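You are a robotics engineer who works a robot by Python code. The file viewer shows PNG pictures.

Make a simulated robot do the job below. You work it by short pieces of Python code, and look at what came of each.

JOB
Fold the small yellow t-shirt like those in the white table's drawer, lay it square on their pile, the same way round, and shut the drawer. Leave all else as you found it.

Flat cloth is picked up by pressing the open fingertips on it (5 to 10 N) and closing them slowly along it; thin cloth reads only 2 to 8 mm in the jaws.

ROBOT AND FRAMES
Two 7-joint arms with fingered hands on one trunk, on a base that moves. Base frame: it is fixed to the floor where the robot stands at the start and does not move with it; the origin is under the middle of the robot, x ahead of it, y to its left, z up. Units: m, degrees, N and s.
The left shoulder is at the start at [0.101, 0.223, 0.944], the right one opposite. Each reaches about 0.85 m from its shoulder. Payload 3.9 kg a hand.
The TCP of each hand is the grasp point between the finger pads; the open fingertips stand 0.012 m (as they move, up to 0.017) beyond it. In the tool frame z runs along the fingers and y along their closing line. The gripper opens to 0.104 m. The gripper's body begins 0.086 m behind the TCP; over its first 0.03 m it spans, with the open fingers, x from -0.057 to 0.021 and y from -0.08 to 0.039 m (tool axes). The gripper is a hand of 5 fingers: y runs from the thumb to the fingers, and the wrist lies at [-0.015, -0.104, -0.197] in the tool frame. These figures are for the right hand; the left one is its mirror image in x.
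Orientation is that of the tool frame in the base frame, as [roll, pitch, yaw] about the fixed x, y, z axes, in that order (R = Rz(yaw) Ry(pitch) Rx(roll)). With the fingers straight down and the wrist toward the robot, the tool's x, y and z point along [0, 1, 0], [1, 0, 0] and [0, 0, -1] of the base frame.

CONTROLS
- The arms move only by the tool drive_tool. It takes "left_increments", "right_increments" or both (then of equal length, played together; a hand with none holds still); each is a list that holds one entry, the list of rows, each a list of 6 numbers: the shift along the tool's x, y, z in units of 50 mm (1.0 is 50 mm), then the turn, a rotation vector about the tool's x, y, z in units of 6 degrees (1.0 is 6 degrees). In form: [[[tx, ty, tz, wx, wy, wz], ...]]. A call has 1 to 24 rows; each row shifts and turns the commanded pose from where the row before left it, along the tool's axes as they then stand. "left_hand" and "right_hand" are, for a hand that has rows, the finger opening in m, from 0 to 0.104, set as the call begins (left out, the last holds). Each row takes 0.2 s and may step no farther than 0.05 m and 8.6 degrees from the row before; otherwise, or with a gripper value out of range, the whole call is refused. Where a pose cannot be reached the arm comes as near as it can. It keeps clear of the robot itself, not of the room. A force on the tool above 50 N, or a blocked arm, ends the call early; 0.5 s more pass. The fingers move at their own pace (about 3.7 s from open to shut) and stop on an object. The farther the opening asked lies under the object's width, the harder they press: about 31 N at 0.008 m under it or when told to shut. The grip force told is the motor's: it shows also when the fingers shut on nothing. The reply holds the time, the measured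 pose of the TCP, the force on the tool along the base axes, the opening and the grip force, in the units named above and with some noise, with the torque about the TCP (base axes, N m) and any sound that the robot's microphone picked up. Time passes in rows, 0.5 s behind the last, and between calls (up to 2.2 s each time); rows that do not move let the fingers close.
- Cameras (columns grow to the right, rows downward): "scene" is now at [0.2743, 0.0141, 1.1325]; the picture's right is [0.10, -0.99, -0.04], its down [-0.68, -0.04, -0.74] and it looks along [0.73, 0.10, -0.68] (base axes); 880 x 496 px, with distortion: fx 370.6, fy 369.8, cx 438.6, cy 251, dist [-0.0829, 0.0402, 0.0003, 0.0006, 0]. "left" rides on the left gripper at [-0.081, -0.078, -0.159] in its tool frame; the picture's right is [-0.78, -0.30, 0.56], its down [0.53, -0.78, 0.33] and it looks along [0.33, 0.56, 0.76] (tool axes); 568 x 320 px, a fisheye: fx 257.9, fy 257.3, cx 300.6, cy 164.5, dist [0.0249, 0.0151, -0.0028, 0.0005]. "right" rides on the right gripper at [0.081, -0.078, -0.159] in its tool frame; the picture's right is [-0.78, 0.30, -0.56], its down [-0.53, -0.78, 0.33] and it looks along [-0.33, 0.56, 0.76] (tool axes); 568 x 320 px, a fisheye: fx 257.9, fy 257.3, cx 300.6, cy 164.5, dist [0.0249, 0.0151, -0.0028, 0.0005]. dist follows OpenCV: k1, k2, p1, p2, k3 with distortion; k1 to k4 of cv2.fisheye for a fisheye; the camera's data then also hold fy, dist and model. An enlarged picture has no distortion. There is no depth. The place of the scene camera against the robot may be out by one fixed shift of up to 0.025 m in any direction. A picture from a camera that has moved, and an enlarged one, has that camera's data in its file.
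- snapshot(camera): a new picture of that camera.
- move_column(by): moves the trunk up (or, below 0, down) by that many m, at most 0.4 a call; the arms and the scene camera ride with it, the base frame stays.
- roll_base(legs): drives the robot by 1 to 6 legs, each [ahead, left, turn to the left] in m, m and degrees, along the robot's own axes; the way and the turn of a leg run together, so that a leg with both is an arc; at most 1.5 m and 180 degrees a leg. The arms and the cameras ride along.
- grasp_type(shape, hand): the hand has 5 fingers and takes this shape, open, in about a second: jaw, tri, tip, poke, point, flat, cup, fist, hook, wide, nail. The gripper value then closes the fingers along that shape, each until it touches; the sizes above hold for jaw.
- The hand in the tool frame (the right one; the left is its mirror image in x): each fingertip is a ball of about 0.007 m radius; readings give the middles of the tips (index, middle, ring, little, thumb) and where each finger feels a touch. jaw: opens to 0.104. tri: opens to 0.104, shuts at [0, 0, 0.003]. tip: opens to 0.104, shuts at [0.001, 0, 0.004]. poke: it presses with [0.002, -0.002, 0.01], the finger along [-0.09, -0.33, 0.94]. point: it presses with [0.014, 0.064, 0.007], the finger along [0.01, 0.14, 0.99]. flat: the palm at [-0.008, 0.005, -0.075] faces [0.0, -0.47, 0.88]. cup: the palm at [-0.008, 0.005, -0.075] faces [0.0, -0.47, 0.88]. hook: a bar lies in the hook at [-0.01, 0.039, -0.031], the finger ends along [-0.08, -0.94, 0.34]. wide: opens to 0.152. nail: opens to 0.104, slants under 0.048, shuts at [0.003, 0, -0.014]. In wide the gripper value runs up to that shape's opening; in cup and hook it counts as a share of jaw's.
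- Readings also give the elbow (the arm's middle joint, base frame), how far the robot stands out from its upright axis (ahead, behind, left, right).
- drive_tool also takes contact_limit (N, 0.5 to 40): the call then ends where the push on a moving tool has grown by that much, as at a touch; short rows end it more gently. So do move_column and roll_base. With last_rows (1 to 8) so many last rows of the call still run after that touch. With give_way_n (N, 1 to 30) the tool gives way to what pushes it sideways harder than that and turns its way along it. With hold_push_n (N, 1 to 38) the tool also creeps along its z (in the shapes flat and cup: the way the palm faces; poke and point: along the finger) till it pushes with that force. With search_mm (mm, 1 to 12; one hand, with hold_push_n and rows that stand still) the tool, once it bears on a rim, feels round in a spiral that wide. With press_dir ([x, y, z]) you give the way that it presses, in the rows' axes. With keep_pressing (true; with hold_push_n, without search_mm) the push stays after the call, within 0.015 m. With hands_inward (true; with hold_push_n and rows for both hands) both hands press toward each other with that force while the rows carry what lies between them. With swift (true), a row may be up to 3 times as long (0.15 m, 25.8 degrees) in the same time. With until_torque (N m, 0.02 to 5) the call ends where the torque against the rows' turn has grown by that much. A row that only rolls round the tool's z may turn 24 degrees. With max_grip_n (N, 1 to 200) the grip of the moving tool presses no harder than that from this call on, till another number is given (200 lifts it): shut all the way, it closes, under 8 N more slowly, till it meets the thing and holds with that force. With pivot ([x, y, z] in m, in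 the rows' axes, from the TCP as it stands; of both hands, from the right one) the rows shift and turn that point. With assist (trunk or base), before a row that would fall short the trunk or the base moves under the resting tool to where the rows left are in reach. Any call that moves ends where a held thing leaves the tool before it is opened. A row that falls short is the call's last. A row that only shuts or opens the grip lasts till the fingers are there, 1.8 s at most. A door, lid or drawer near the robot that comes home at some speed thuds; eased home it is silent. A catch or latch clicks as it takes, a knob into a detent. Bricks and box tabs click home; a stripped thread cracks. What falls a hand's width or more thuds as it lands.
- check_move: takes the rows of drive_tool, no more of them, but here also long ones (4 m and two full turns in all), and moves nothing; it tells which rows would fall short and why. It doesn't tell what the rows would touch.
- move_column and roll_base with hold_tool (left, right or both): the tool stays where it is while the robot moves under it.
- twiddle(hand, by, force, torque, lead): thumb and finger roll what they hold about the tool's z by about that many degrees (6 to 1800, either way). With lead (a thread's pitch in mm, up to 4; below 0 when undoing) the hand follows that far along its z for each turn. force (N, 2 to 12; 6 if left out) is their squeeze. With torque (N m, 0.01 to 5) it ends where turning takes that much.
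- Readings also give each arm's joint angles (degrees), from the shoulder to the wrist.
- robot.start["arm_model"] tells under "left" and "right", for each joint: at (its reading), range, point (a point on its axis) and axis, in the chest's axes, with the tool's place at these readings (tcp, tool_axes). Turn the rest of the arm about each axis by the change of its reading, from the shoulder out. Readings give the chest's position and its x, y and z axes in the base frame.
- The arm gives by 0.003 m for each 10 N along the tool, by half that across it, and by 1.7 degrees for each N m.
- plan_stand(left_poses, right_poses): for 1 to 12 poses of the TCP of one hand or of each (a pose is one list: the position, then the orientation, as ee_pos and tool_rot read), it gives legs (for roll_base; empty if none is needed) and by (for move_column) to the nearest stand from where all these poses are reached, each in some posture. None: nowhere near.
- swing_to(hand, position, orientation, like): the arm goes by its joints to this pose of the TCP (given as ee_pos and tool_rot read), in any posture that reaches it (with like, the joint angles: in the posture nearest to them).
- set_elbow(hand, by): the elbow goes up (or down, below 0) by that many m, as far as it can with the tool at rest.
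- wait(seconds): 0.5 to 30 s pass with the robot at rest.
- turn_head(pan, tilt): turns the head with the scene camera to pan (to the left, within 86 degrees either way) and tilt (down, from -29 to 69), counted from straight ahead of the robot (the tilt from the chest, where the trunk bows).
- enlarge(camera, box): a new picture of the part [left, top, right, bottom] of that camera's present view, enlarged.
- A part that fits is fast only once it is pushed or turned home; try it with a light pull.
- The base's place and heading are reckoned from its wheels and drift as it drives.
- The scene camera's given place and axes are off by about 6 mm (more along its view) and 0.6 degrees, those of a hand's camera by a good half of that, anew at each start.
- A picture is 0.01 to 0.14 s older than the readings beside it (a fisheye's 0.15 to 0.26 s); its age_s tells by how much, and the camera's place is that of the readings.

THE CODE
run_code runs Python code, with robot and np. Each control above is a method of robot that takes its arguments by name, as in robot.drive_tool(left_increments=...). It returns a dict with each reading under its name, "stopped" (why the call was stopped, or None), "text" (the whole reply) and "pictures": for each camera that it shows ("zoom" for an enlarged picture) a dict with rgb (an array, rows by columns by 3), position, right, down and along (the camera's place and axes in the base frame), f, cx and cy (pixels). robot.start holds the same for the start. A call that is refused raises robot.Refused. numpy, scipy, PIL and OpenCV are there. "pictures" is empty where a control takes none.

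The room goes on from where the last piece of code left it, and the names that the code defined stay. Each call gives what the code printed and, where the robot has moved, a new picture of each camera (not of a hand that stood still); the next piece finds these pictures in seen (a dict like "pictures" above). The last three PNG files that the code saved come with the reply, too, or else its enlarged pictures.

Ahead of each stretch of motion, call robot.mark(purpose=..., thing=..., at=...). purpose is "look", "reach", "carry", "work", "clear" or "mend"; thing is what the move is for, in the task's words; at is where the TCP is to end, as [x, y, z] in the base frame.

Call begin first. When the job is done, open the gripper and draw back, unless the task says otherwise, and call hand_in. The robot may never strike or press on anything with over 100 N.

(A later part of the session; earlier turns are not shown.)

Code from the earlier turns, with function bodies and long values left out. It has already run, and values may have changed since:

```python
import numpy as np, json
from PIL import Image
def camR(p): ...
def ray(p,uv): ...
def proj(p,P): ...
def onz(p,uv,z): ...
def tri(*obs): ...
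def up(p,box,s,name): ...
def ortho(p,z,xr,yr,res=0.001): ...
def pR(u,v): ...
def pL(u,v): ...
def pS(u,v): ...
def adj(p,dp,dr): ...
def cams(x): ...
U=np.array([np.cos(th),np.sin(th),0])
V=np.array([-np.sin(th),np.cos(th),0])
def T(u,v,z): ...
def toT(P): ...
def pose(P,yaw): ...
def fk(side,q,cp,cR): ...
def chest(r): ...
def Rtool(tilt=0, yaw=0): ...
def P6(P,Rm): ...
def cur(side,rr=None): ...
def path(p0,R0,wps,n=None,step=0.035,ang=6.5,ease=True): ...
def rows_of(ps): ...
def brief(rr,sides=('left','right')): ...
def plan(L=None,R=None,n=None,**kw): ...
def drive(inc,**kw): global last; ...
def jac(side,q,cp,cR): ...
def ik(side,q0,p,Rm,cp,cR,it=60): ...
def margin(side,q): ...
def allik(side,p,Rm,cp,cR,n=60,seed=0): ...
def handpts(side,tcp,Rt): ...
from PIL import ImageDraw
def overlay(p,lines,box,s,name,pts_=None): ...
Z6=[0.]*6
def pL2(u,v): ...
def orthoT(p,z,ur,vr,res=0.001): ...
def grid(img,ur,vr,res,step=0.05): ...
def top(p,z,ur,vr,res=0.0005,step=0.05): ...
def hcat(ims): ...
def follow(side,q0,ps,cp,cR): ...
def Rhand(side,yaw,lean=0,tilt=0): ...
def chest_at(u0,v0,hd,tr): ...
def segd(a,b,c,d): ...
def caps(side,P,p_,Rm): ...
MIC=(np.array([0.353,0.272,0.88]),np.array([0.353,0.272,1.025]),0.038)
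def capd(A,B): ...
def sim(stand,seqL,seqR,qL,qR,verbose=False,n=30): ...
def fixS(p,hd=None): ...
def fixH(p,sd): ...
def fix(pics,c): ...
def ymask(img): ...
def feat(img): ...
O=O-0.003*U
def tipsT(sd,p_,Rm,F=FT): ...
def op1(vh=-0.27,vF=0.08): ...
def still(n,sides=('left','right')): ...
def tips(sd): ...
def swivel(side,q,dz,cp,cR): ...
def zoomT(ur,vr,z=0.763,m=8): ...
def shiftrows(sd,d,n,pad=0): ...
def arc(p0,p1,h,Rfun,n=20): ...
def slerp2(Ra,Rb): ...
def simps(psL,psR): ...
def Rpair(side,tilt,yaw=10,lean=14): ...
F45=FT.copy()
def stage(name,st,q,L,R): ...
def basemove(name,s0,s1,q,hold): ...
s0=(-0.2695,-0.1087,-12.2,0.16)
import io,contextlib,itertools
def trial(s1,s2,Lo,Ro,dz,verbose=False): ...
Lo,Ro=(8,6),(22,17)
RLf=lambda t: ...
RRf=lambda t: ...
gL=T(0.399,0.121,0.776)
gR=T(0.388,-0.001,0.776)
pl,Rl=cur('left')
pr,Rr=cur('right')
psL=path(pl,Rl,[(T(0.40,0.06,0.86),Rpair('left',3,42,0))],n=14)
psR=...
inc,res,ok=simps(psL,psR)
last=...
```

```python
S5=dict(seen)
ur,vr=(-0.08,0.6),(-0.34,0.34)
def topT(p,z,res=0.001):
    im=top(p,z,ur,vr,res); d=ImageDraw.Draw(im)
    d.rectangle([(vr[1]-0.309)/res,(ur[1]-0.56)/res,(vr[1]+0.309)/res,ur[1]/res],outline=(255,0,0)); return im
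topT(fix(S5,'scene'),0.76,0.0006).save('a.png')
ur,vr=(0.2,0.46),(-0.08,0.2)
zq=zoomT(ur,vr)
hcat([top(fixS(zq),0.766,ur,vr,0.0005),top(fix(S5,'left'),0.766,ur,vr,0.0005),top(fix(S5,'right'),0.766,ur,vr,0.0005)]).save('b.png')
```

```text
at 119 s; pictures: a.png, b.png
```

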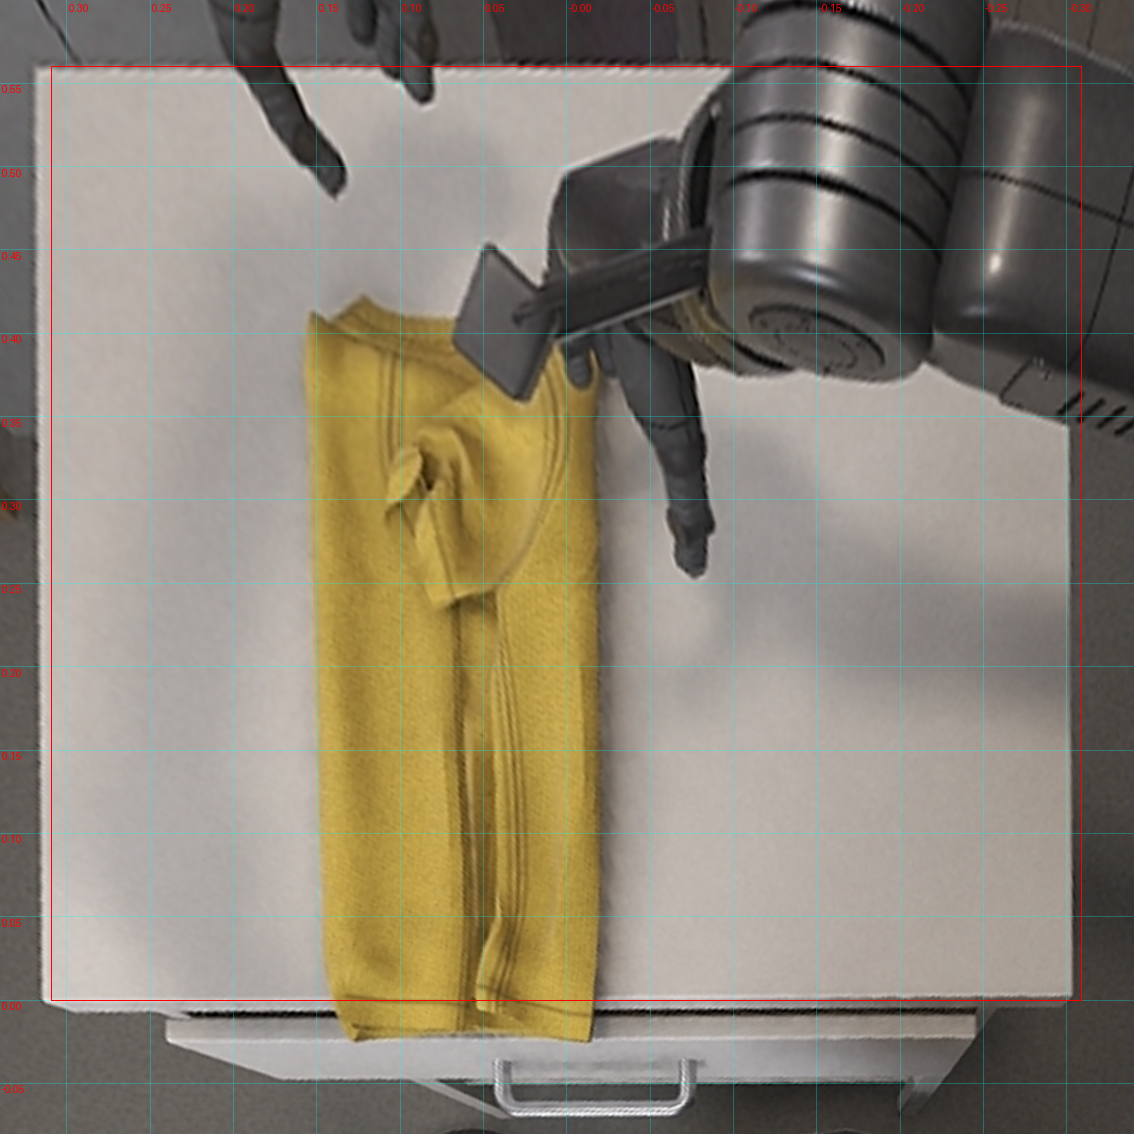

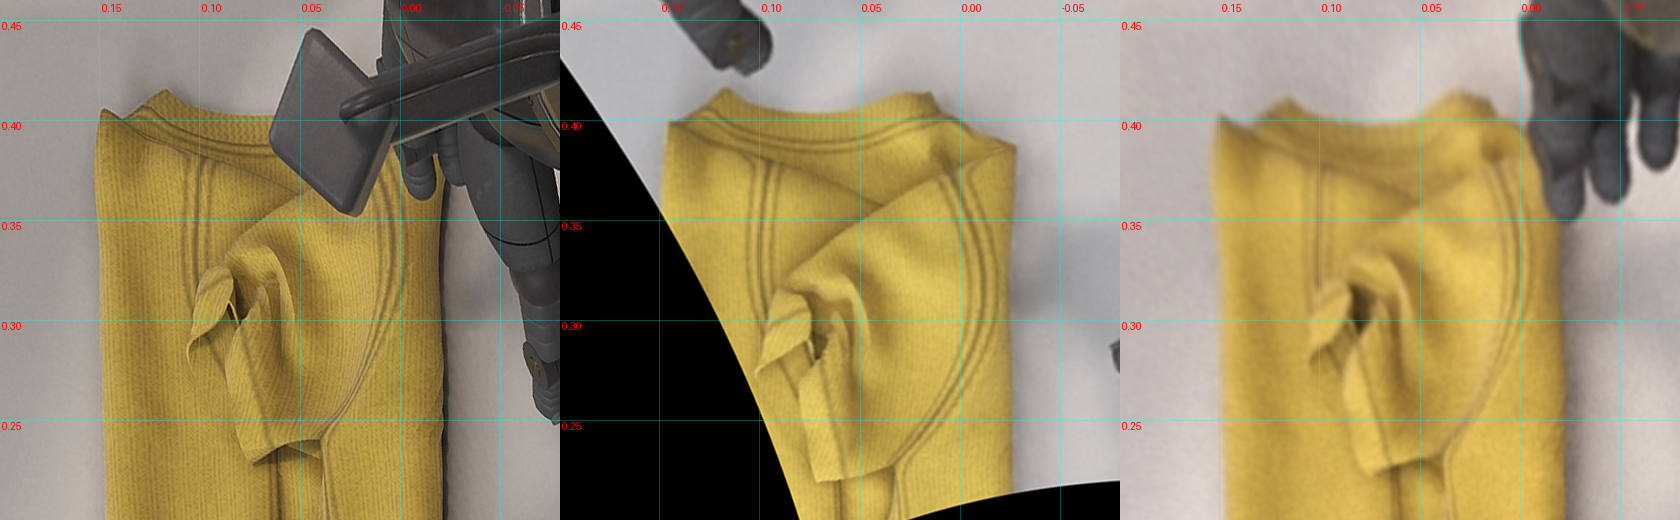

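```python
O=O+0.005*V-0.002*U
gL=T(0.398,0.120,0.776); gR=T(0.386,0.001,0.776)
RL=RLf(2); RR=RRf(6)
pl,Rl=cur('left'); pr,Rr=cur('right')
psL=path(pl,Rl,[(gL-0.05*RL[:,2],RL),(gL-0.012*RL[:,2],RL)],n=12)
psR=path(pr,Rr,[(gR-0.055*RR[:,2]-0.01*U,RR),(gR-0.012*RR[:,2],RR)],n=12)
inc,res,ok=simps(psL,psR)
if ok and res[:,5].min()>0.04:
    robot.mark(purpose='reach',thing='yellow t-shirt',at=gL.tolist())
    drive(inc,left_hand=0.045,right_hand=0.045)
    print(tips('left'));print(tips('right'))
```

```text
err [0.0002 0.    ] min margins L,R, arm-arm, post [41.4136 20.722   0.0248  0.0517] end q [  84.   27. -101.   48.   97.  -33.    4.] [ 70.  -2. -70.  42.  47. -42.  37.] elbowL [0.0068 0.2142 1.0703]
every row is in reach
t 121.7 stopped None base [0.3197, -0.275, 24.4] chest [0.316, -0.2734, 1.1296]
  left T [0.3972 0.1211 0.7884] rot [178.1, 5.9, 98.1] F [0.1, 0.0, -0.2] gap 0.0437 gf 0.0 elbowT [0.0045 0.2175 1.072 ] q [84.5, 27.9, -100.7, 49.2, 95.3, -33.2, 6.2]
  right T [ 0.3863 -0.0026  0.7883] rot [174.1, -14.5, 129.7] F [0.8, 0.9, -0.1] gap 0.0442 gf 0.1 elbowT [ 0.0917 -0.3317  1.001 ] q [70.8, -1.1, -72.0, 44.4, 47.4, -41.6, 39.7]
  | left joints allow a turn about the tool's z of: [0.0, 0.0]
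  | right joints allow a turn about the tool's z of: [40.0, -10.0]
[[0.4244 0.1111 0.7852]
 [0.429  0.1272 0.7836]
 [0.4304 0.1438 0.7851]
 [0.4353 0.1588 0.7962]
 [0.3677 0.1252 0.7839]]
[[ 0.4118  0.0154  0.7894]
 [ 0.4179 -0.0002  0.7849]
 [ 0.4248 -0.016   0.7843]
 [ 0.4314 -0.0315  0.7933]
 [ 0.3591 -0.0132  0.7824]]
at 122 s; pictures: scene, right, left
```

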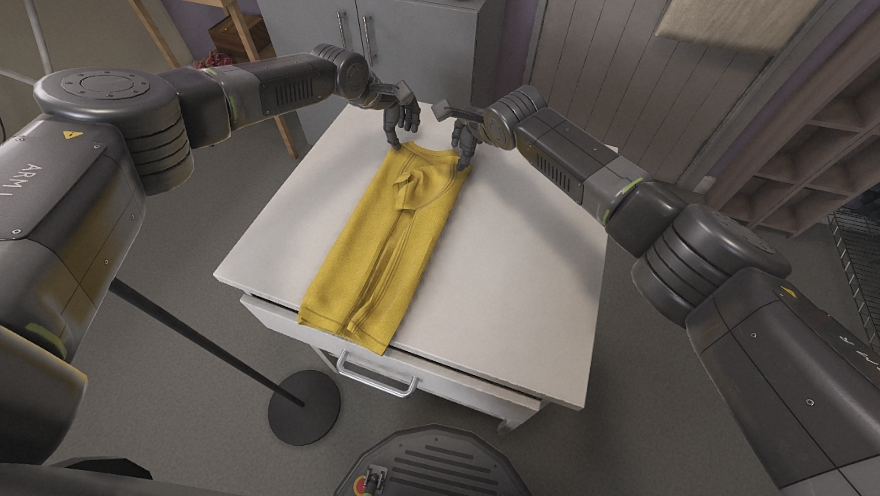

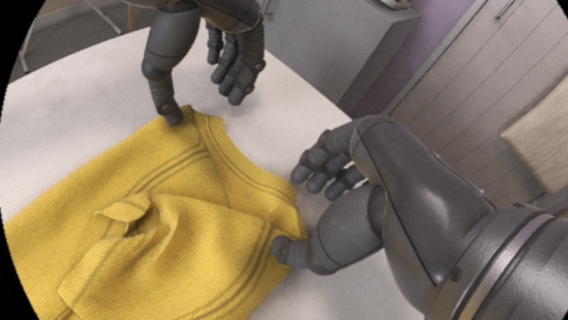

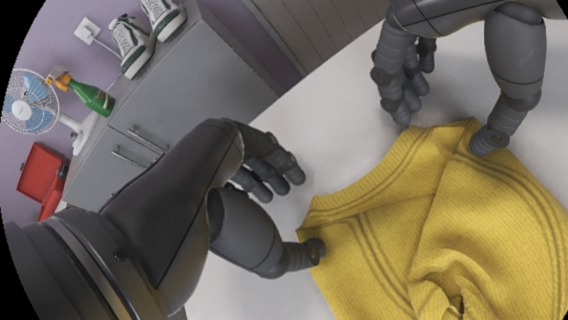

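```python
pl,Rl=cur('left'); pr,Rr=cur('right')
rl=rows_of(path(pl,Rl,[(pl+[0,0,-0.008],RLf(0.5))],n=3,ease=False))+[Z6]*5
rr=rows_of(path(pr,Rr,[(pr+[0,0,-0.008]+0.003*V,RRf(2))],n=3,ease=False))+[Z6]*5
robot.mark(purpose='work',thing='yellow t-shirt',at=T(0.0,0.12,0.785).tolist())
drive({'left_increments':[rl],'right_increments':[rr]},hold_push_n=7)
print(tips('left'));print(tips('right'))
```

```text
t 123.7 stopped None base [0.3197, -0.275, 24.4] chest [0.3147, -0.2746, 1.1296]
  left T [0.3982 0.1206 0.7739] rot [179.8, 5.7, 98.3] F [-0.7, 0.1, 6.0] gap 0.0446 gf 0.2 elbowT [0.011  0.2041 1.06  ] q [82.4, 25.1, -98.9, 43.7, 97.1, -34.9, 2.1]
  right T [0.3862 0.0025 0.7762] rot [178.3, -16.4, 128.9] F [1.5, -0.7, 7.1] gap 0.0458 gf 0.1 elbowT [ 0.0865 -0.3031  1.008 ] q [71.7, -6.3, -69.1, 32.6, 55.8, -41.2, 29.3]
  | left_mean force: [-0.49, 0.43, 7.39]
  | right_mean force: [1.26, -0.7, 6.68]
  | left joints allow a turn about the tool's z of: [0.0, 0.0]
  | right joints allow a turn about the tool's z of: [30.0, -10.0]
[[0.4253 0.1106 0.7699]
 [0.4298 0.1268 0.7682]
 [0.4313 0.1434 0.7698]
 [0.4365 0.1583 0.7809]
 [0.3668 0.1245 0.771 ]]
[[ 0.4116  0.0207  0.7753]
 [ 0.4174  0.0051  0.7703]
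 [ 0.4244 -0.0107  0.7692]
 [ 0.4317 -0.0261  0.7776]
 [ 0.3571 -0.0081  0.7727]]
at 124 s; pictures: scene, right, left
```

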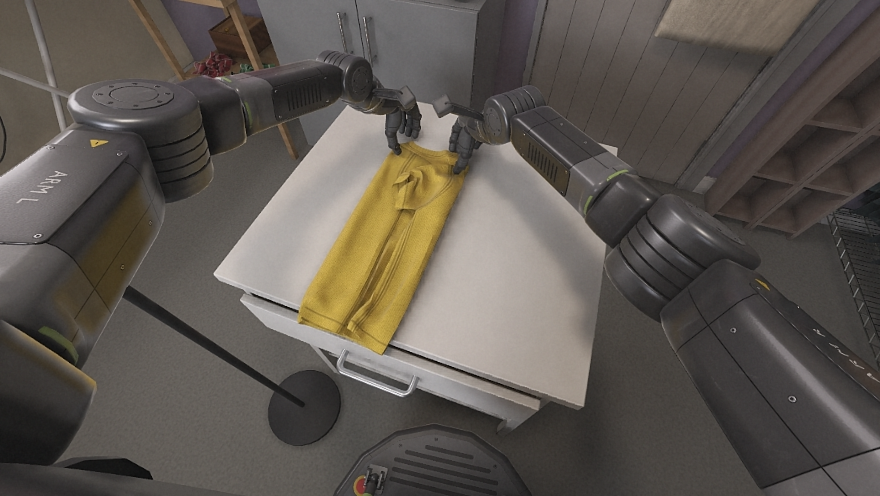

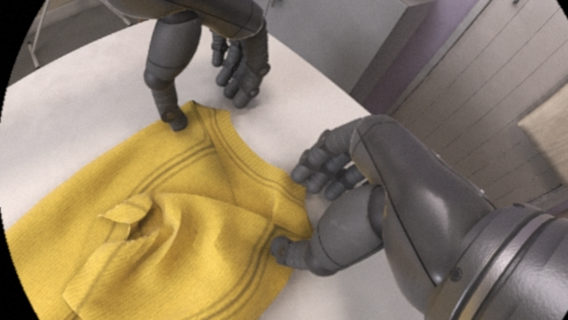

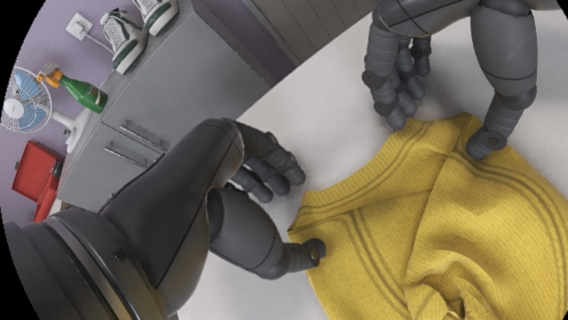

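```python
def ydir(sd):
    y=cur(sd)[1][:,1].copy(); y[2]=0; return y/np.linalg.norm(y)
drive({'left_increments':[shiftrows('left',-0.020*ydir('left'),8,3)],'right_increments':[shiftrows('right',-0.020*ydir('right'),8,3)]},hold_push_n=7,left_hand=0.0,right_hand=0.0)
print(tips('left'));print(tips('right'))
Image.fromarray(robot.enlarge(camera='left',box=[260,60,560,300])['pictures']['zoom']['rgb']).save('a.png')
Image.fromarray(robot.enlarge(camera='right',box=[110,50,370,300])['pictures']['zoom']['rgb']).save('b.png')
```

```text
t 127.2 stopped None base [0.3197, -0.275, 24.4] chest [0.3147, -0.2743, 1.1296]
  left T [0.3792 0.1227 0.7747] rot [179.4, 5.7, 98.1] F [0.0, 0.3, 6.8] gap 0.0 gf 30.9 elbowT [-0.0039  0.2282  1.068 ] q [83.7, 30.1, -101.6, 53.4, 92.1, -32.8, 9.9]
  right T [ 0.3684 -0.0034  0.7762] rot [177.8, -16.3, 129.0] F [2.4, 2.5, 7.5] gap 0.0 gf 30.6 elbowT [ 0.0887 -0.3349  0.9941] q [69.4, -0.7, -70.9, 45.3, 49.9, -43.9, 38.3]
  | left_mean force: [0.43, 0.24, 8.01]
  | right_mean force: [2.06, 2.06, 7.63]
  | right_touch: [-, -, [-0.0317, -0.0034, 0.0067], -, -]
  | left joints allow a turn about the tool's z of: [0.0, 0.0]
  | right joints allow a turn about the tool's z of: [50.0, -20.0]
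[[0.3816 0.1152 0.7712]
 [0.383  0.134  0.7678]
 [0.3832 0.1495 0.7714]
 [0.3874 0.1648 0.7818]
 [0.3713 0.1234 0.7718]]
[[ 0.3694  0.0045  0.7749]
 [ 0.3708 -0.0103  0.7713]
 [ 0.3779 -0.0276  0.7681]
 [ 0.387  -0.044   0.7757]
 [ 0.3701 -0.004   0.7745]]
at 127 s; pictures: scene, right, left, a.png, b.png
```

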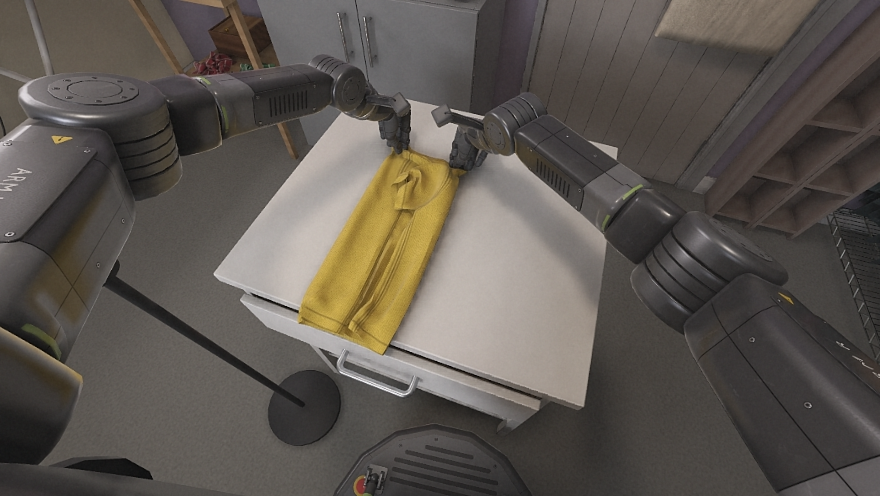

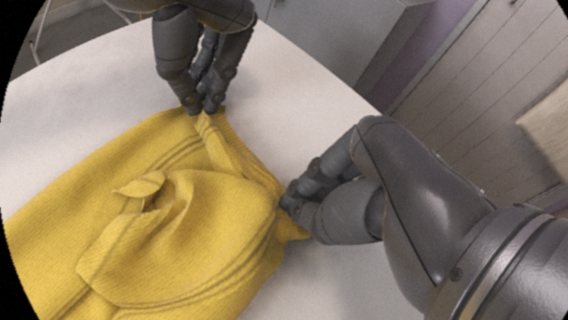

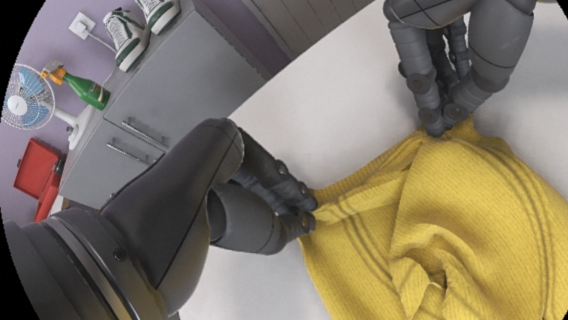

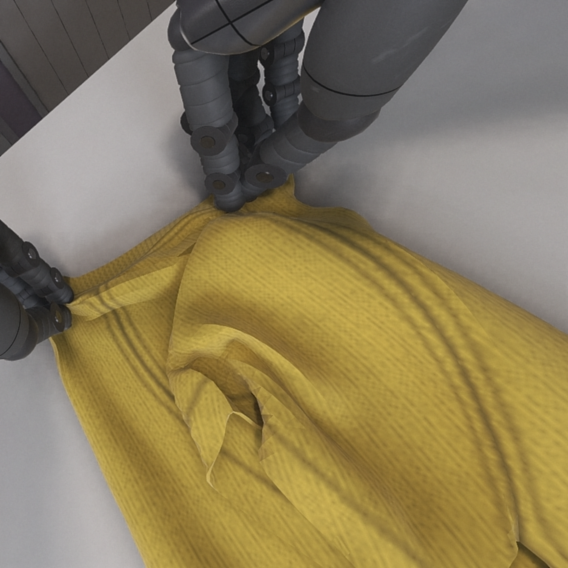

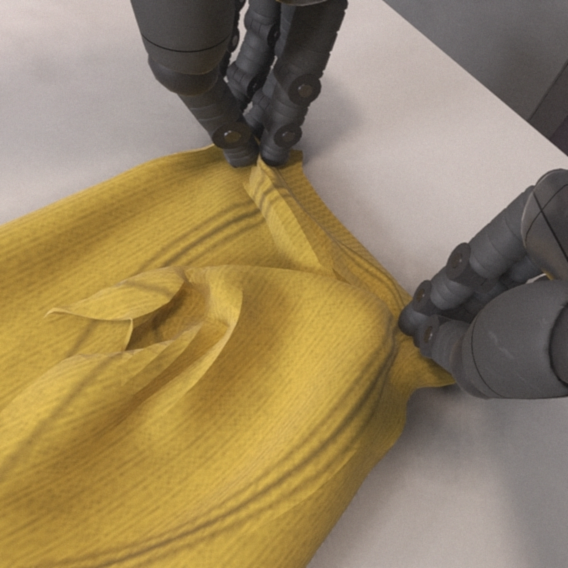

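```python
pl,Rl=cur('left'); pr,Rr=cur('right')
psL=path(pl,Rl,[(pl+[0,0,0.04]-0.008*U,Rl)],n=6); psR=path(pr,Rr,[(pr+[0,0,0.04]-0.008*U,Rr)],n=6)
drive({'left_increments':[rows_of(psL)],'right_increments':[rows_of(psR)]})
Image.fromarray(robot.enlarge(camera='left',box=[260,60,560,300])['pictures']['zoom']['rgb']).save('a.png')
Image.fromarray(robot.enlarge(camera='right',box=[110,50,370,300])['pictures']['zoom']['rgb']).save('b.png')
```

```text
t 129.0 stopped None base [0.3197, -0.275, 24.4] chest [0.3159, -0.2733, 1.1296]
  left T [0.3694 0.1237 0.8106] rot [179.5, 5.7, 98.2] F [-0.1, 0.0, -0.6] gap 0.0 gf 30.9 elbowT [-0.0148  0.2481  1.091 ] q [88.0, 34.3, -102.0, 61.6, 88.5, -35.8, 15.7]
  right T [ 0.3593 -0.005   0.8125] rot [178.1, -16.4, 128.8] F [0.2, 1.0, 0.0] gap 0.0 gf 13.3 elbowT [ 0.096  -0.3527  1.003 ] q [71.0, 2.6, -69.9, 54.5, 48.2, -50.3, 43.1]
  | left joints allow a turn about the tool's z of: [40.0, -90.0]
  | right joints allow a turn about the tool's z of: [50.0, -50.0]
at 129 s; pictures: scene, right, left, a.png, b.png
```

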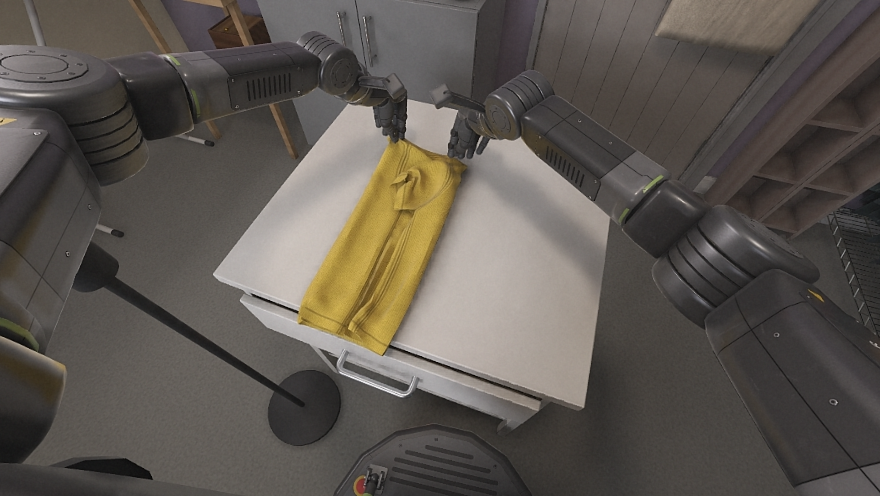

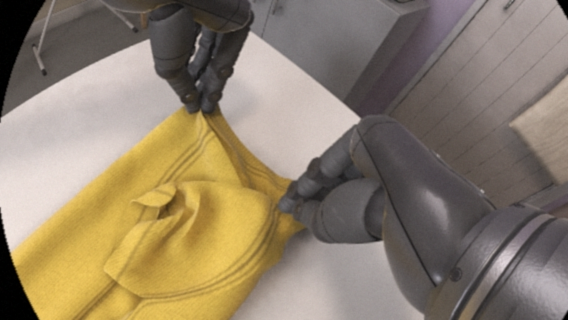

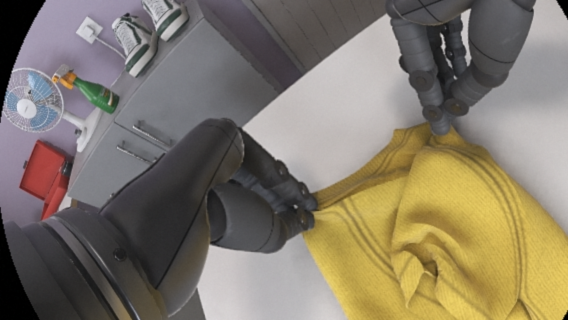

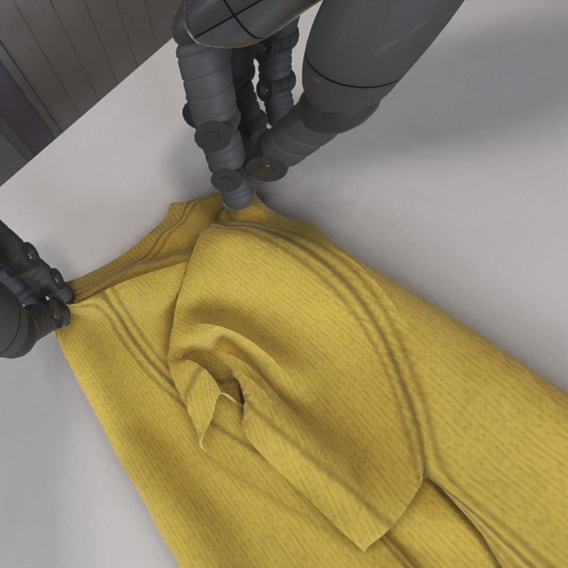

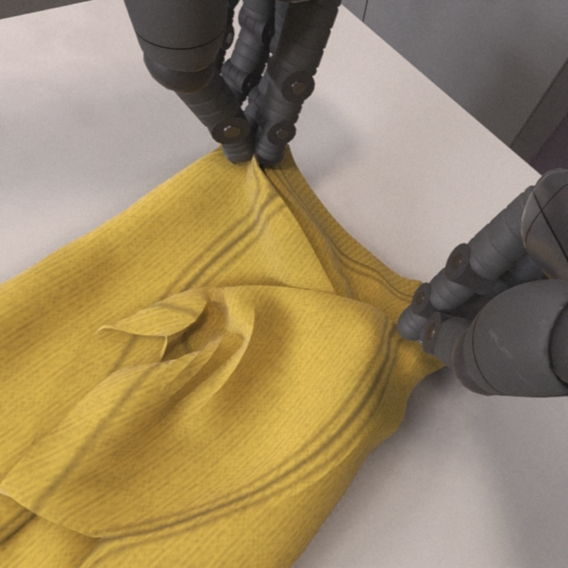

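```python
ur,vr=(0.28,0.46),(-0.08,0.16)
zq=zoomT(ur,vr)
za=robot.enlarge(camera='left',box=[370,90,500,200])['pictures']['zoom']
zb=robot.enlarge(camera='right',box=[220,150,340,280])['pictures']['zoom']
hcat([top(fixS(zq),0.766,ur,vr,0.0004,0.02),top(fixH(za,'left'),0.766,ur,vr,0.0004,0.02),top(fixH(zb,'right'),0.766,ur,vr,0.0004,0.02)]).save('a.png')
hcat([Image.fromarray(za['rgb']),Image.fromarray(zb['rgb'])]).save('b.png')
cp,cR=chest(last)
for yaw,lean,u_ in [(33,2,0.372),(28,3,0.372),(33,2,0.38),(25,4,0.38)]:
    Rm=Rpair('right',-1,yaw,lean); g=T(u_,-0.004,0.775)
    q,e,P=ik('right',last['right_joint angles'],g,Rm,cp,cR)
    camR_=g+Rm@np.array([0.081,-0.078,-0.159]); camL=cur('left')[0]+cur('left')[1]@np.array([-0.081,-0.078,-0.159])
    print(yaw,lean,u_,q.round(),round(e,4),toT(camR_)-toT(camL)); print(tipsT('right',g,Rm,F45)[[0,1,2,4]].ravel())
```

```text
33 2 0.372 [ 74.  -8. -75.  33.  54. -47.  20.] 0.0 [-0.0134 -0.0537 -0.0376]
[ 0.3929  0.017   0.7708  0.403   0.0032  0.7695  0.4124 -0.011   0.7727  0.3469 -0.0205  0.7732]
28 3 0.372 [ 74.  -8. -75.  34.  50. -49.  28.] 0.0 [-0.0098 -0.047  -0.0364]
[ 0.3946  0.0152  0.7708  0.4035  0.0005  0.7693  0.4116 -0.0144  0.7722  0.3456 -0.0182  0.7732]
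33 2 0.38 [ 75. -11. -73.  27.  57. -46.  16.] 0.0 [-0.0054 -0.0537 -0.0376]
[ 0.4009  0.017   0.7708  0.411   0.0032  0.7695  0.4204 -0.011   0.7727  0.3549 -0.0205  0.7732]
25 4 0.38 [ 74. -10. -74.  30.  50. -48.  29.] 0.0001 [ 0.001  -0.0442 -0.0352]
[ 0.4035  0.014   0.7709  0.4116 -0.0011  0.7691  0.419  -0.0165  0.7718  0.3528 -0.0168  0.7733]
at 129 s; pictures: a.png, b.png
```

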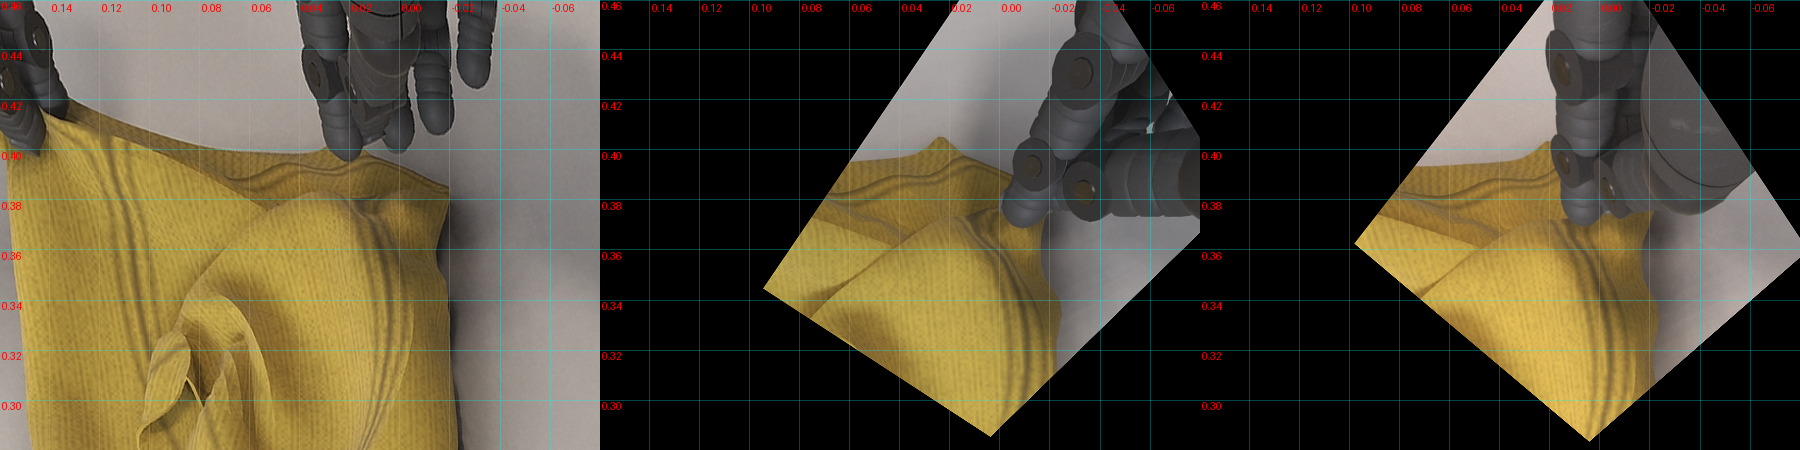

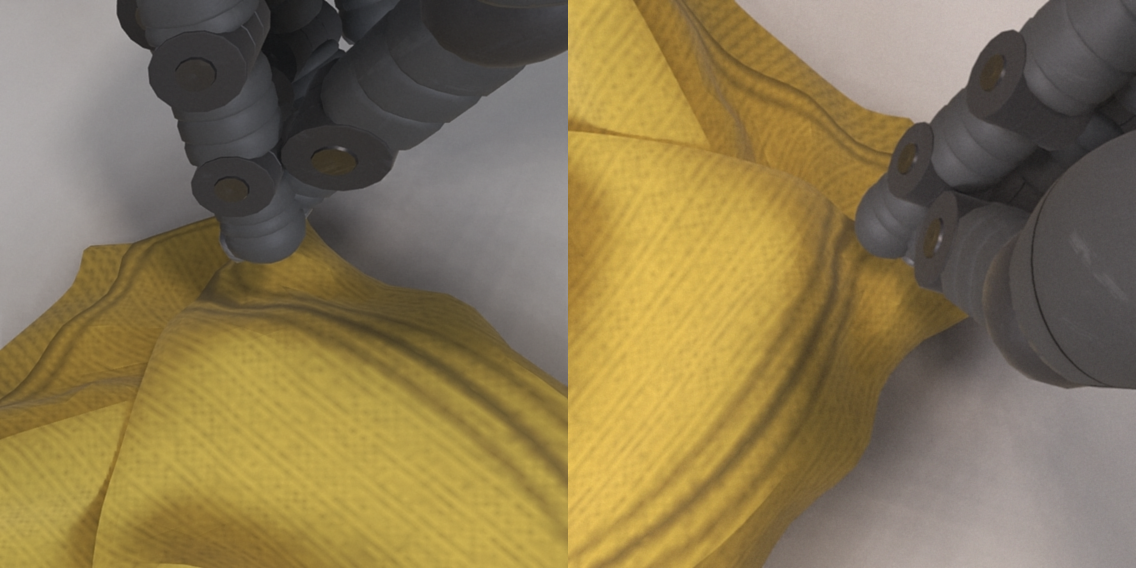

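```python
pl,Rl=cur('left'); pr,Rr=cur('right')
RR=Rpair('right',1,35,1); gR=T(0.373,0.008,0.775)
print(tipsT('right',gR,RR,F45))
psL=path(pl,Rl,[(pl+[0,0,-0.006]+0.003*U,Rpair('left',0,9,10))],n=10)
psR=path(pr,Rr,[(gR+[0,0,0.032],RR)],n=7); psR+=path(*psR[-1],[(gR+[0,0,0.008],RR)],n=3)[1:]
inc,res,ok=simps(psL,psR)
if ok and res[:,5].min()>0.03:
    robot.mark(purpose='mend',thing='yellow t-shirt',at=gR.tolist())
    drive(inc,right_hand=0.046)
    drive(still(6,['right']),hold_push_n=8)
    print(tips('right'))
```

```text
[[ 0.3933  0.0297  0.7714]
 [ 0.404   0.0162  0.7707]
 [ 0.4137  0.0024  0.7746]
 [ 0.422  -0.0081  0.7869]
 [ 0.3486 -0.0094  0.7724]]
err [0.0001 0.0002] min margins L,R, arm-arm, post [45.2163 13.1677  0.0095  0.0251] end q [ 84.  33. -97.  55.  98. -37.   4.] [ 75. -10. -74.  32.  52. -47.  19.] elbowL [-0.0111  0.2423  1.0742]
every row is in reach
at 129 s; pictures: scene
```

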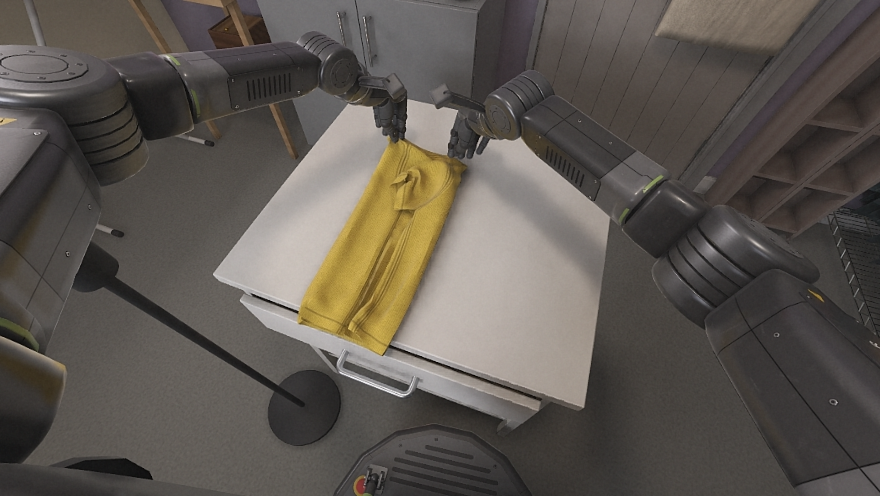

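```python
cp,cR=chest(last)
st0=(cp,cR); st1=(cp-0.21*U,cR)
for dz in (0.015,0.025,0.035):
    q={sd:np.array(last[sd+'_joint angles']) for sd in ('left','right')}
    q['left']=swivel('left',q['left'],dz,cp,cR); print('dz',dz,q['left'].round())
    q=stage('regrasp',st0,q,[(pl+[0,0,-0.006]+0.003*U,Rpair('left',0,9,9))],[(gR,RR)])
    q=stage('up',st0,q,[(T(0.30,0.123,0.895),Rpair('left',-6,8,4))],[(T(0.29,-0.002,0.895),Rpair('right',0,25,15))])
    m=[]
    for t in np.linspace(0,1,8):
        a,b,P=fk('left',q['left'],cp-0.21*t*U,cR); m.append(capd(caps('left',P,a,b),[MIC]))
    print(np.round(m,3))
    q=stage('down',st1,q,[(T(-0.007,0.123,0.785),RLf(55))],[(T(-0.01,-0.002,0.785),Rpair('right',55,20,17))])
```

```text
dz 0.015 [  92.   33. -110.   62.   94.  -32.   16.]
regrasp err [0. 0.] mins [37.169 12.408  0.018  0.035] [  88.   32. -105.   56.  102.  -34.    5.] [ 74. -11. -74.  31.  53. -46.  19.] elL [-0.01  0.24  1.09]
up err [0. 0.] mins [34.404 12.408  0.017  0.033] [ 106.   43. -113.   81.   92.  -46.   26.] [ 75.   8. -69.  77.  49. -67.  53.] elL [-0.05  0.29  1.17]
[0.053 0.049 0.051 0.056 0.057 0.058 0.061 0.065]
down err [0. 0.] mins [30.483 30.84   0.021  0.047] [ 38.  62. -80. 104. -78. -45. 136.] [ 49.  10. -95.  92. -47. -71.  93.] elL [-0.42  0.33  0.98]
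dz 0.025 [  94.   33. -115.   62.   98.  -30.   15.]
regrasp err [0. 0.] mins [32.346 12.408  0.018  0.041] [  90.   32. -109.   56.  106.  -33.    4.] [ 74. -11. -74.  31.  53. -46.  19.] elL [-0.    0.24  1.1 ]
up err [0. 0.] mins [28.842 12.408  0.017  0.041] [ 109.   42. -118.   81.   95.  -43.   26.] [ 75.   8. -69.  77.  49. -67.  53.] elL [-0.05  0.28  1.18]
[0.067 0.063 0.065 0.068 0.067 0.067 0.068 0.071]
down err [0. 0.] mins [23.742 30.84   0.021  0.049] [ 42.  62. -85. 104. -77. -47. 136.] [ 49.  10. -95.  92. -47. -71.  93.] elL [-0.41  0.33  0.99]
dz 0.035 [  96.   32. -120.   62.  103.  -28.   14.]
regrasp err [0. 0.] mins [27.043 12.408  0.018  0.048] [  92.   31. -113.   56.  110.  -31.    3.] [ 74. -11. -74.  31.  53. -46.  19.] elL [-0.    0.24  1.1 ]
up err [0. 0.] mins [22.551 12.408  0.017  0.048] [ 112.   40. -124.   81.   99.  -40.   25.] [ 75.   8. -69.  77.  49. -67.  53.] elL [-0.04  0.27  1.2 ]
[0.083 0.08  0.081 0.08  0.077 0.076 0.076 0.077]
down err [0. 0.] mins [15.542 30.84   0.021  0.051] [ 45.  62. -90. 104. -76. -49. 137.] [ 49.  10. -95.  92. -47. -71.  93.] elL [-0.4   0.34  1.  ]
at 129 s; pictures: none, as the robot has not moved
```

```python
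robot.mark(purpose='mend',thing='yellow t-shirt',at=gR.tolist())
last=robot.set_elbow(hand='left',by=0.035); brief(last,['left'])
pl,Rl=cur('left'); pr,Rr=cur('right')
psL=path(pl,Rl,[(pl+[0,0,-0.006]+0.003*U,Rpair('left',0,9,9))],n=10)
psR=path(pr,Rr,[(gR+[0,0,0.032],RR)],n=7); psR+=path(*psR[-1],[(gR+[0,0,0.008],RR)],n=3)[1:]
inc,res,ok=simps(psL,psR)
if ok and res[:,5].min()>0.035:
    drive(inc,right_hand=0.046)
    drive(still(6,['right']),hold_push_n=8)
    print(tips('right'))
```

```text
t 130.3 stopped None base [0.3197, -0.275, 24.4] chest [0.3159, -0.2734, 1.1299]
  left T [0.3697 0.1235 0.81  ] rot [179.5, 5.8, 98.2] F [0.0, 0.0, -0.3] gap 0.0 gf 31.1 elbowT [-0.0026  0.2362  1.128 ] q [96.6, 31.3, -120.9, 61.3, 104.0, -27.2, 13.7]
err [0.0001 0.0002] min margins L,R, arm-arm, post [26.6777 13.0891  0.0073  0.05  ] end q [  92.   31. -114.   55.  111.  -30.    3.] [ 75. -10. -74.  32.  52. -47.  19.] elbowL [-0.0015  0.2353  1.1056]
every row is in reach
t 133.4 stopped None base [0.3197, -0.275, 24.4] chest [0.316, -0.2729, 1.1292]
  left T [0.3728 0.1233 0.8043] rot [179.9, 8.9, 97.2] F [-0.1, 0.6, -0.3] gap 0.0 gf 30.8 elbowT [-0.0036  0.2365  1.109 ] q [92.7, 31.5, -114.6, 56.9, 109.9, -30.0, 4.4]
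  right T [0.3726 0.0081 0.7834] rot [179.2, -0.5, 141.3] F [0.2, 0.2, 0.2] gap 0.0458 gf 0.1 elbowT [ 0.0904 -0.2896  1.031 ] q [76.6, -8.3, -81.2, 34.7, 57.4, -45.6, 22.4]
  | left joints allow a turn about the tool's z of: [30.0, -90.0]
  | right joints allow a turn about the tool's z of: [30.0, -10.0]
t 134.7 stopped None base [0.3197, -0.275, 24.4] chest [0.3151, -0.2735, 1.1293]
  right T [0.3726 0.0085 0.775 ] rot [179.3, -0.5, 141.4] F [0.2, -0.4, 7.7] gap 0.0462 gf 0.1 elbowT [ 0.086  -0.2831  1.028 ] q [75.9, -9.6, -80.8, 31.8, 57.8, -44.4, 20.5]
  | left_mean force: [-0.09, 0.34, -0.33]
  | right_mean force: [0.24, 0.22, 3.36]
  | right joints allow a turn about the tool's z of: [30.0, -10.0]
[[ 0.3937  0.0312  0.7712]
 [ 0.4029  0.017   0.7702]
 [ 0.413   0.0023  0.7741]
 [ 0.424  -0.008   0.7873]
 [ 0.3478 -0.0097  0.7719]]
at 135 s; pictures: scene, right, left
```

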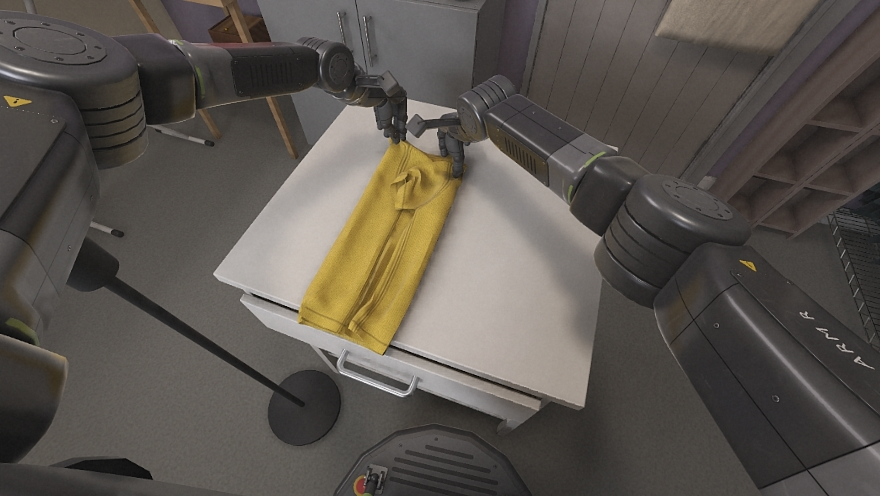

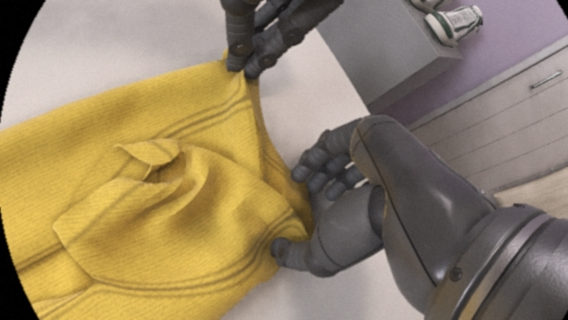

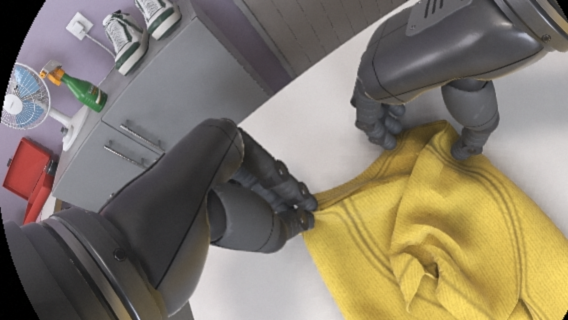

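```python
drive({'right_increments':[shiftrows('right',-0.015*U+0.001*V,8,3)]},hold_push_n=8,right_hand=0.0)
print(tips('right'))
pl,Rl=cur('left'); pr,Rr=cur('right')
psL=path(pl,Rl,[(T(0.362,0.123,0.825),Rpair('left',-1,9,8))],n=7)
psR=path(pr,Rr,[(T(0.347,0.004,0.825),Rpair('right',1,31,7))],n=7)
inc,res,ok=simps(psL,psR)
if ok and res[:,5].min()>0.035:
    robot.mark(purpose='work',thing='yellow t-shirt',at=T(0.0,0.12,0.785).tolist())
    drive(inc)
    Image.fromarray(robot.enlarge(camera='left',box=[260,60,560,300])['pictures']['zoom']['rgb']).save('a.png')
    Image.fromarray(robot.enlarge(camera='right',box=[110,50,370,300])['pictures']['zoom']['rgb']).save('b.png')
```

```text
t 137.3 stopped None base [0.3197, -0.275, 24.4] chest [0.3152, -0.2736, 1.1291]
  right T [0.3572 0.0096 0.7756] rot [179.1, -0.5, 141.4] F [0.2, -0.8, 7.1] gap 0.0 gf 30.5 elbowT [ 0.0912 -0.3013  1.022 ] q [75.3, -6.2, -82.2, 40.7, 53.8, -46.6, 27.6]
  | left_mean force: [-0.05, -0.12, -0.4]
  | right_mean force: [0.89, -1.05, 8.7]
  | right joints allow a turn about the tool's z of: [40.0, -20.0]
[[ 0.3539  0.0143  0.7729]
 [ 0.3654  0.0009  0.7706]
 [ 0.3731 -0.0127  0.7761]
 [ 0.3841 -0.025   0.7877]
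 [ 0.3495  0.0013  0.7723]]
err [0.0001 0.0001] min margins L,R, arm-arm, post [30.2371 16.2016  0.0199  0.0492] end q [  96.   33. -117.   61.  108.  -32.    8.] [ 78.  -0. -79.  52.  55. -52.  36.] elbowL [-0.008   0.244   1.1259]
every row is in reach
t 139.3 stopped None base [0.3197, -0.275, 24.4] chest [0.3158, -0.2733, 1.1301]
  left T [0.3623 0.1227 0.8249] rot [-179.1, 8.5, 97.2] F [0.2, -0.2, -0.3] gap 0.0 gf 31.1 elbowT [-0.0103  0.2457  1.128 ] q [96.3, 33.4, -116.5, 61.7, 107.6, -31.6, 8.6]
  right T [0.3465 0.0028 0.8213] rot [179.3, -6.3, 137.2] F [0.1, 1.6, 0.1] gap 0.0 gf 31.2 elbowT [ 0.1056 -0.3378  1.039 ] q [78.2, 0.4, -81.4, 53.5, 55.3, -51.9, 37.8]
  | left joints allow a turn about the tool's z of: [40.0, -100.0]
  | right joints allow a turn about the tool's z of: [50.0, -40.0]
at 139 s; pictures: scene, right, left, a.png, b.png
```

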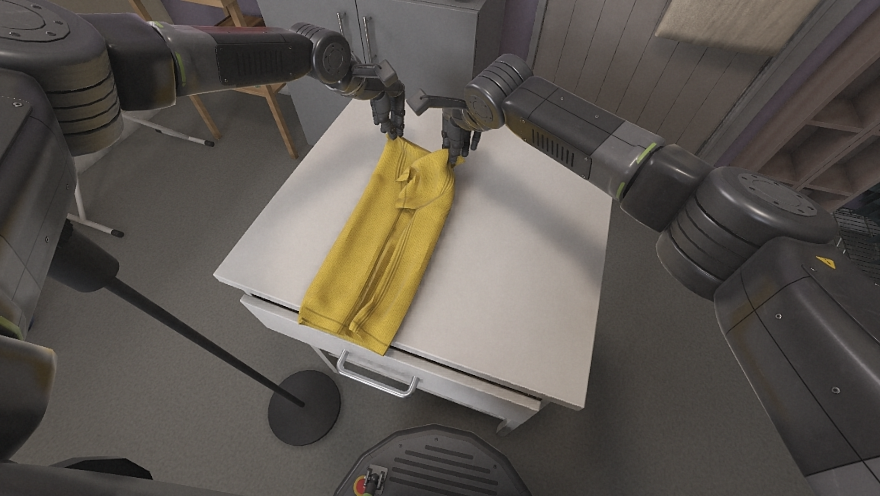

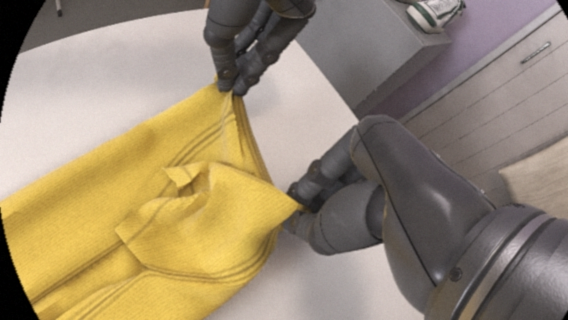

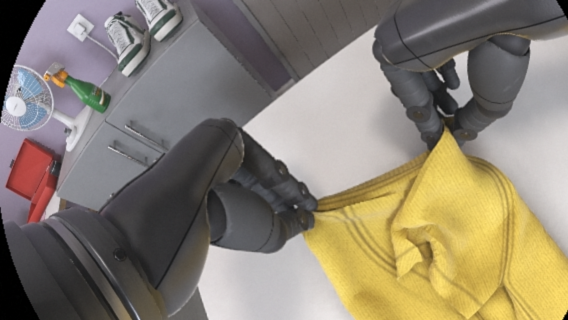

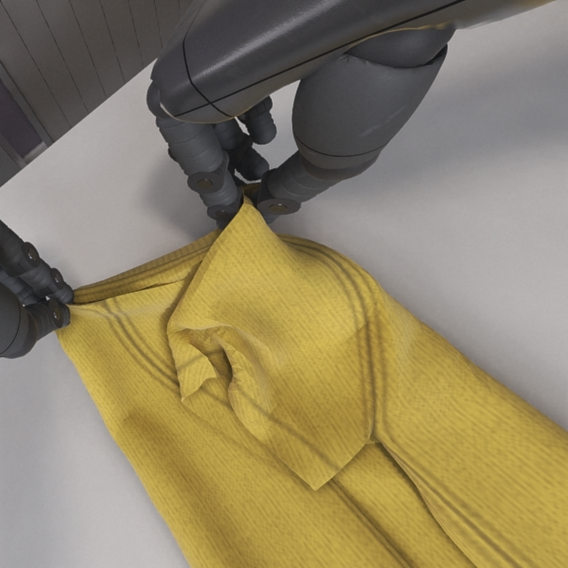

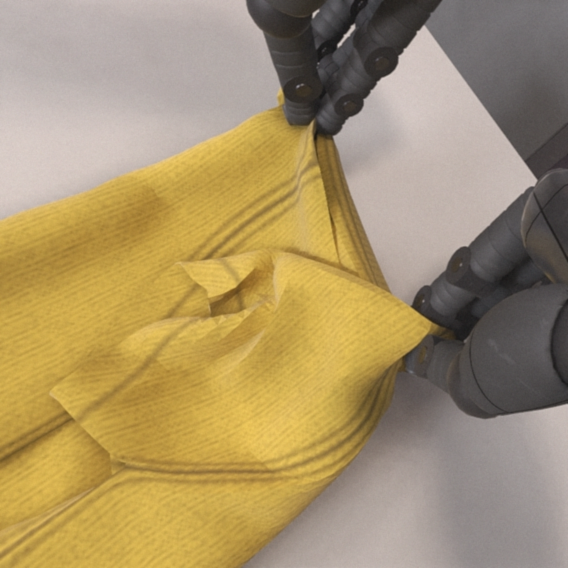

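```python
pl,Rl=cur('left'); pr,Rr=cur('right')
psL=path(pl,Rl,[(T(0.335,0.123,0.868),Rpair('left',-3,8,6)),(T(0.297,0.123,0.897),Rpair('left',-3,8,5))],n=10)
psR=path(pr,Rr,[(T(0.322,0.002,0.862),Rpair('right',0,28,11)),(T(0.288,0.001,0.886),Rpair('right',0,25,14))],n=10)
inc,res,ok=simps(psL,psR)
if ok and res[:,5].min()>0.035:
    drive(inc)
    cp,cR=chest(last); m=[]
    for t in np.linspace(0,1,8):
        a,b,P=fk('left',last['left_joint angles'],cp-0.2*t*U,cR); m.append(capd(caps('left',P,a,b),[MIC]))
    print(np.round(m,3))
```

```text
err [0.0002 0.0002] min margins L,R, arm-arm, post [21.27   23.0127  0.0164  0.0519] end q [ 113.   42. -126.   85.   96.  -36.   28.] [ 80.   9. -78.  76.  53. -62.  57.] elbowL [-0.0539  0.2825  1.1982]
every row is in reach
t 141.9 stopped None base [0.3197, -0.275, 24.4] chest [0.3155, -0.2734, 1.1296]
  left T [0.2969 0.123  0.8971] rot [-176.8, 5.1, 98.5] F [0.2, -0.5, -0.4] gap 0.0 gf 30.9 elbowT [-0.0561  0.2851  1.194 ] q [112.3, 42.9, -123.1, 85.5, 93.4, -38.0, 29.1]
  right T [0.2882 0.0013 0.8857] rot [-179.9, -14.0, 131.1] F [0.4, 1.5, 0.3] gap 0.0 gf 31.0 elbowT [ 0.1147 -0.3852  1.052 ] q [80.5, 8.8, -78.7, 76.6, 52.8, -62.2, 58.0]
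  | left joints allow a turn about the tool's z of: [80.0, -130.0]
  | right joints allow a turn about the tool's z of: [80.0, -80.0]
[0.075 0.074 0.076 0.072 0.07  0.07  0.07  0.072]
at 142 s; pictures: scene, right, left
```

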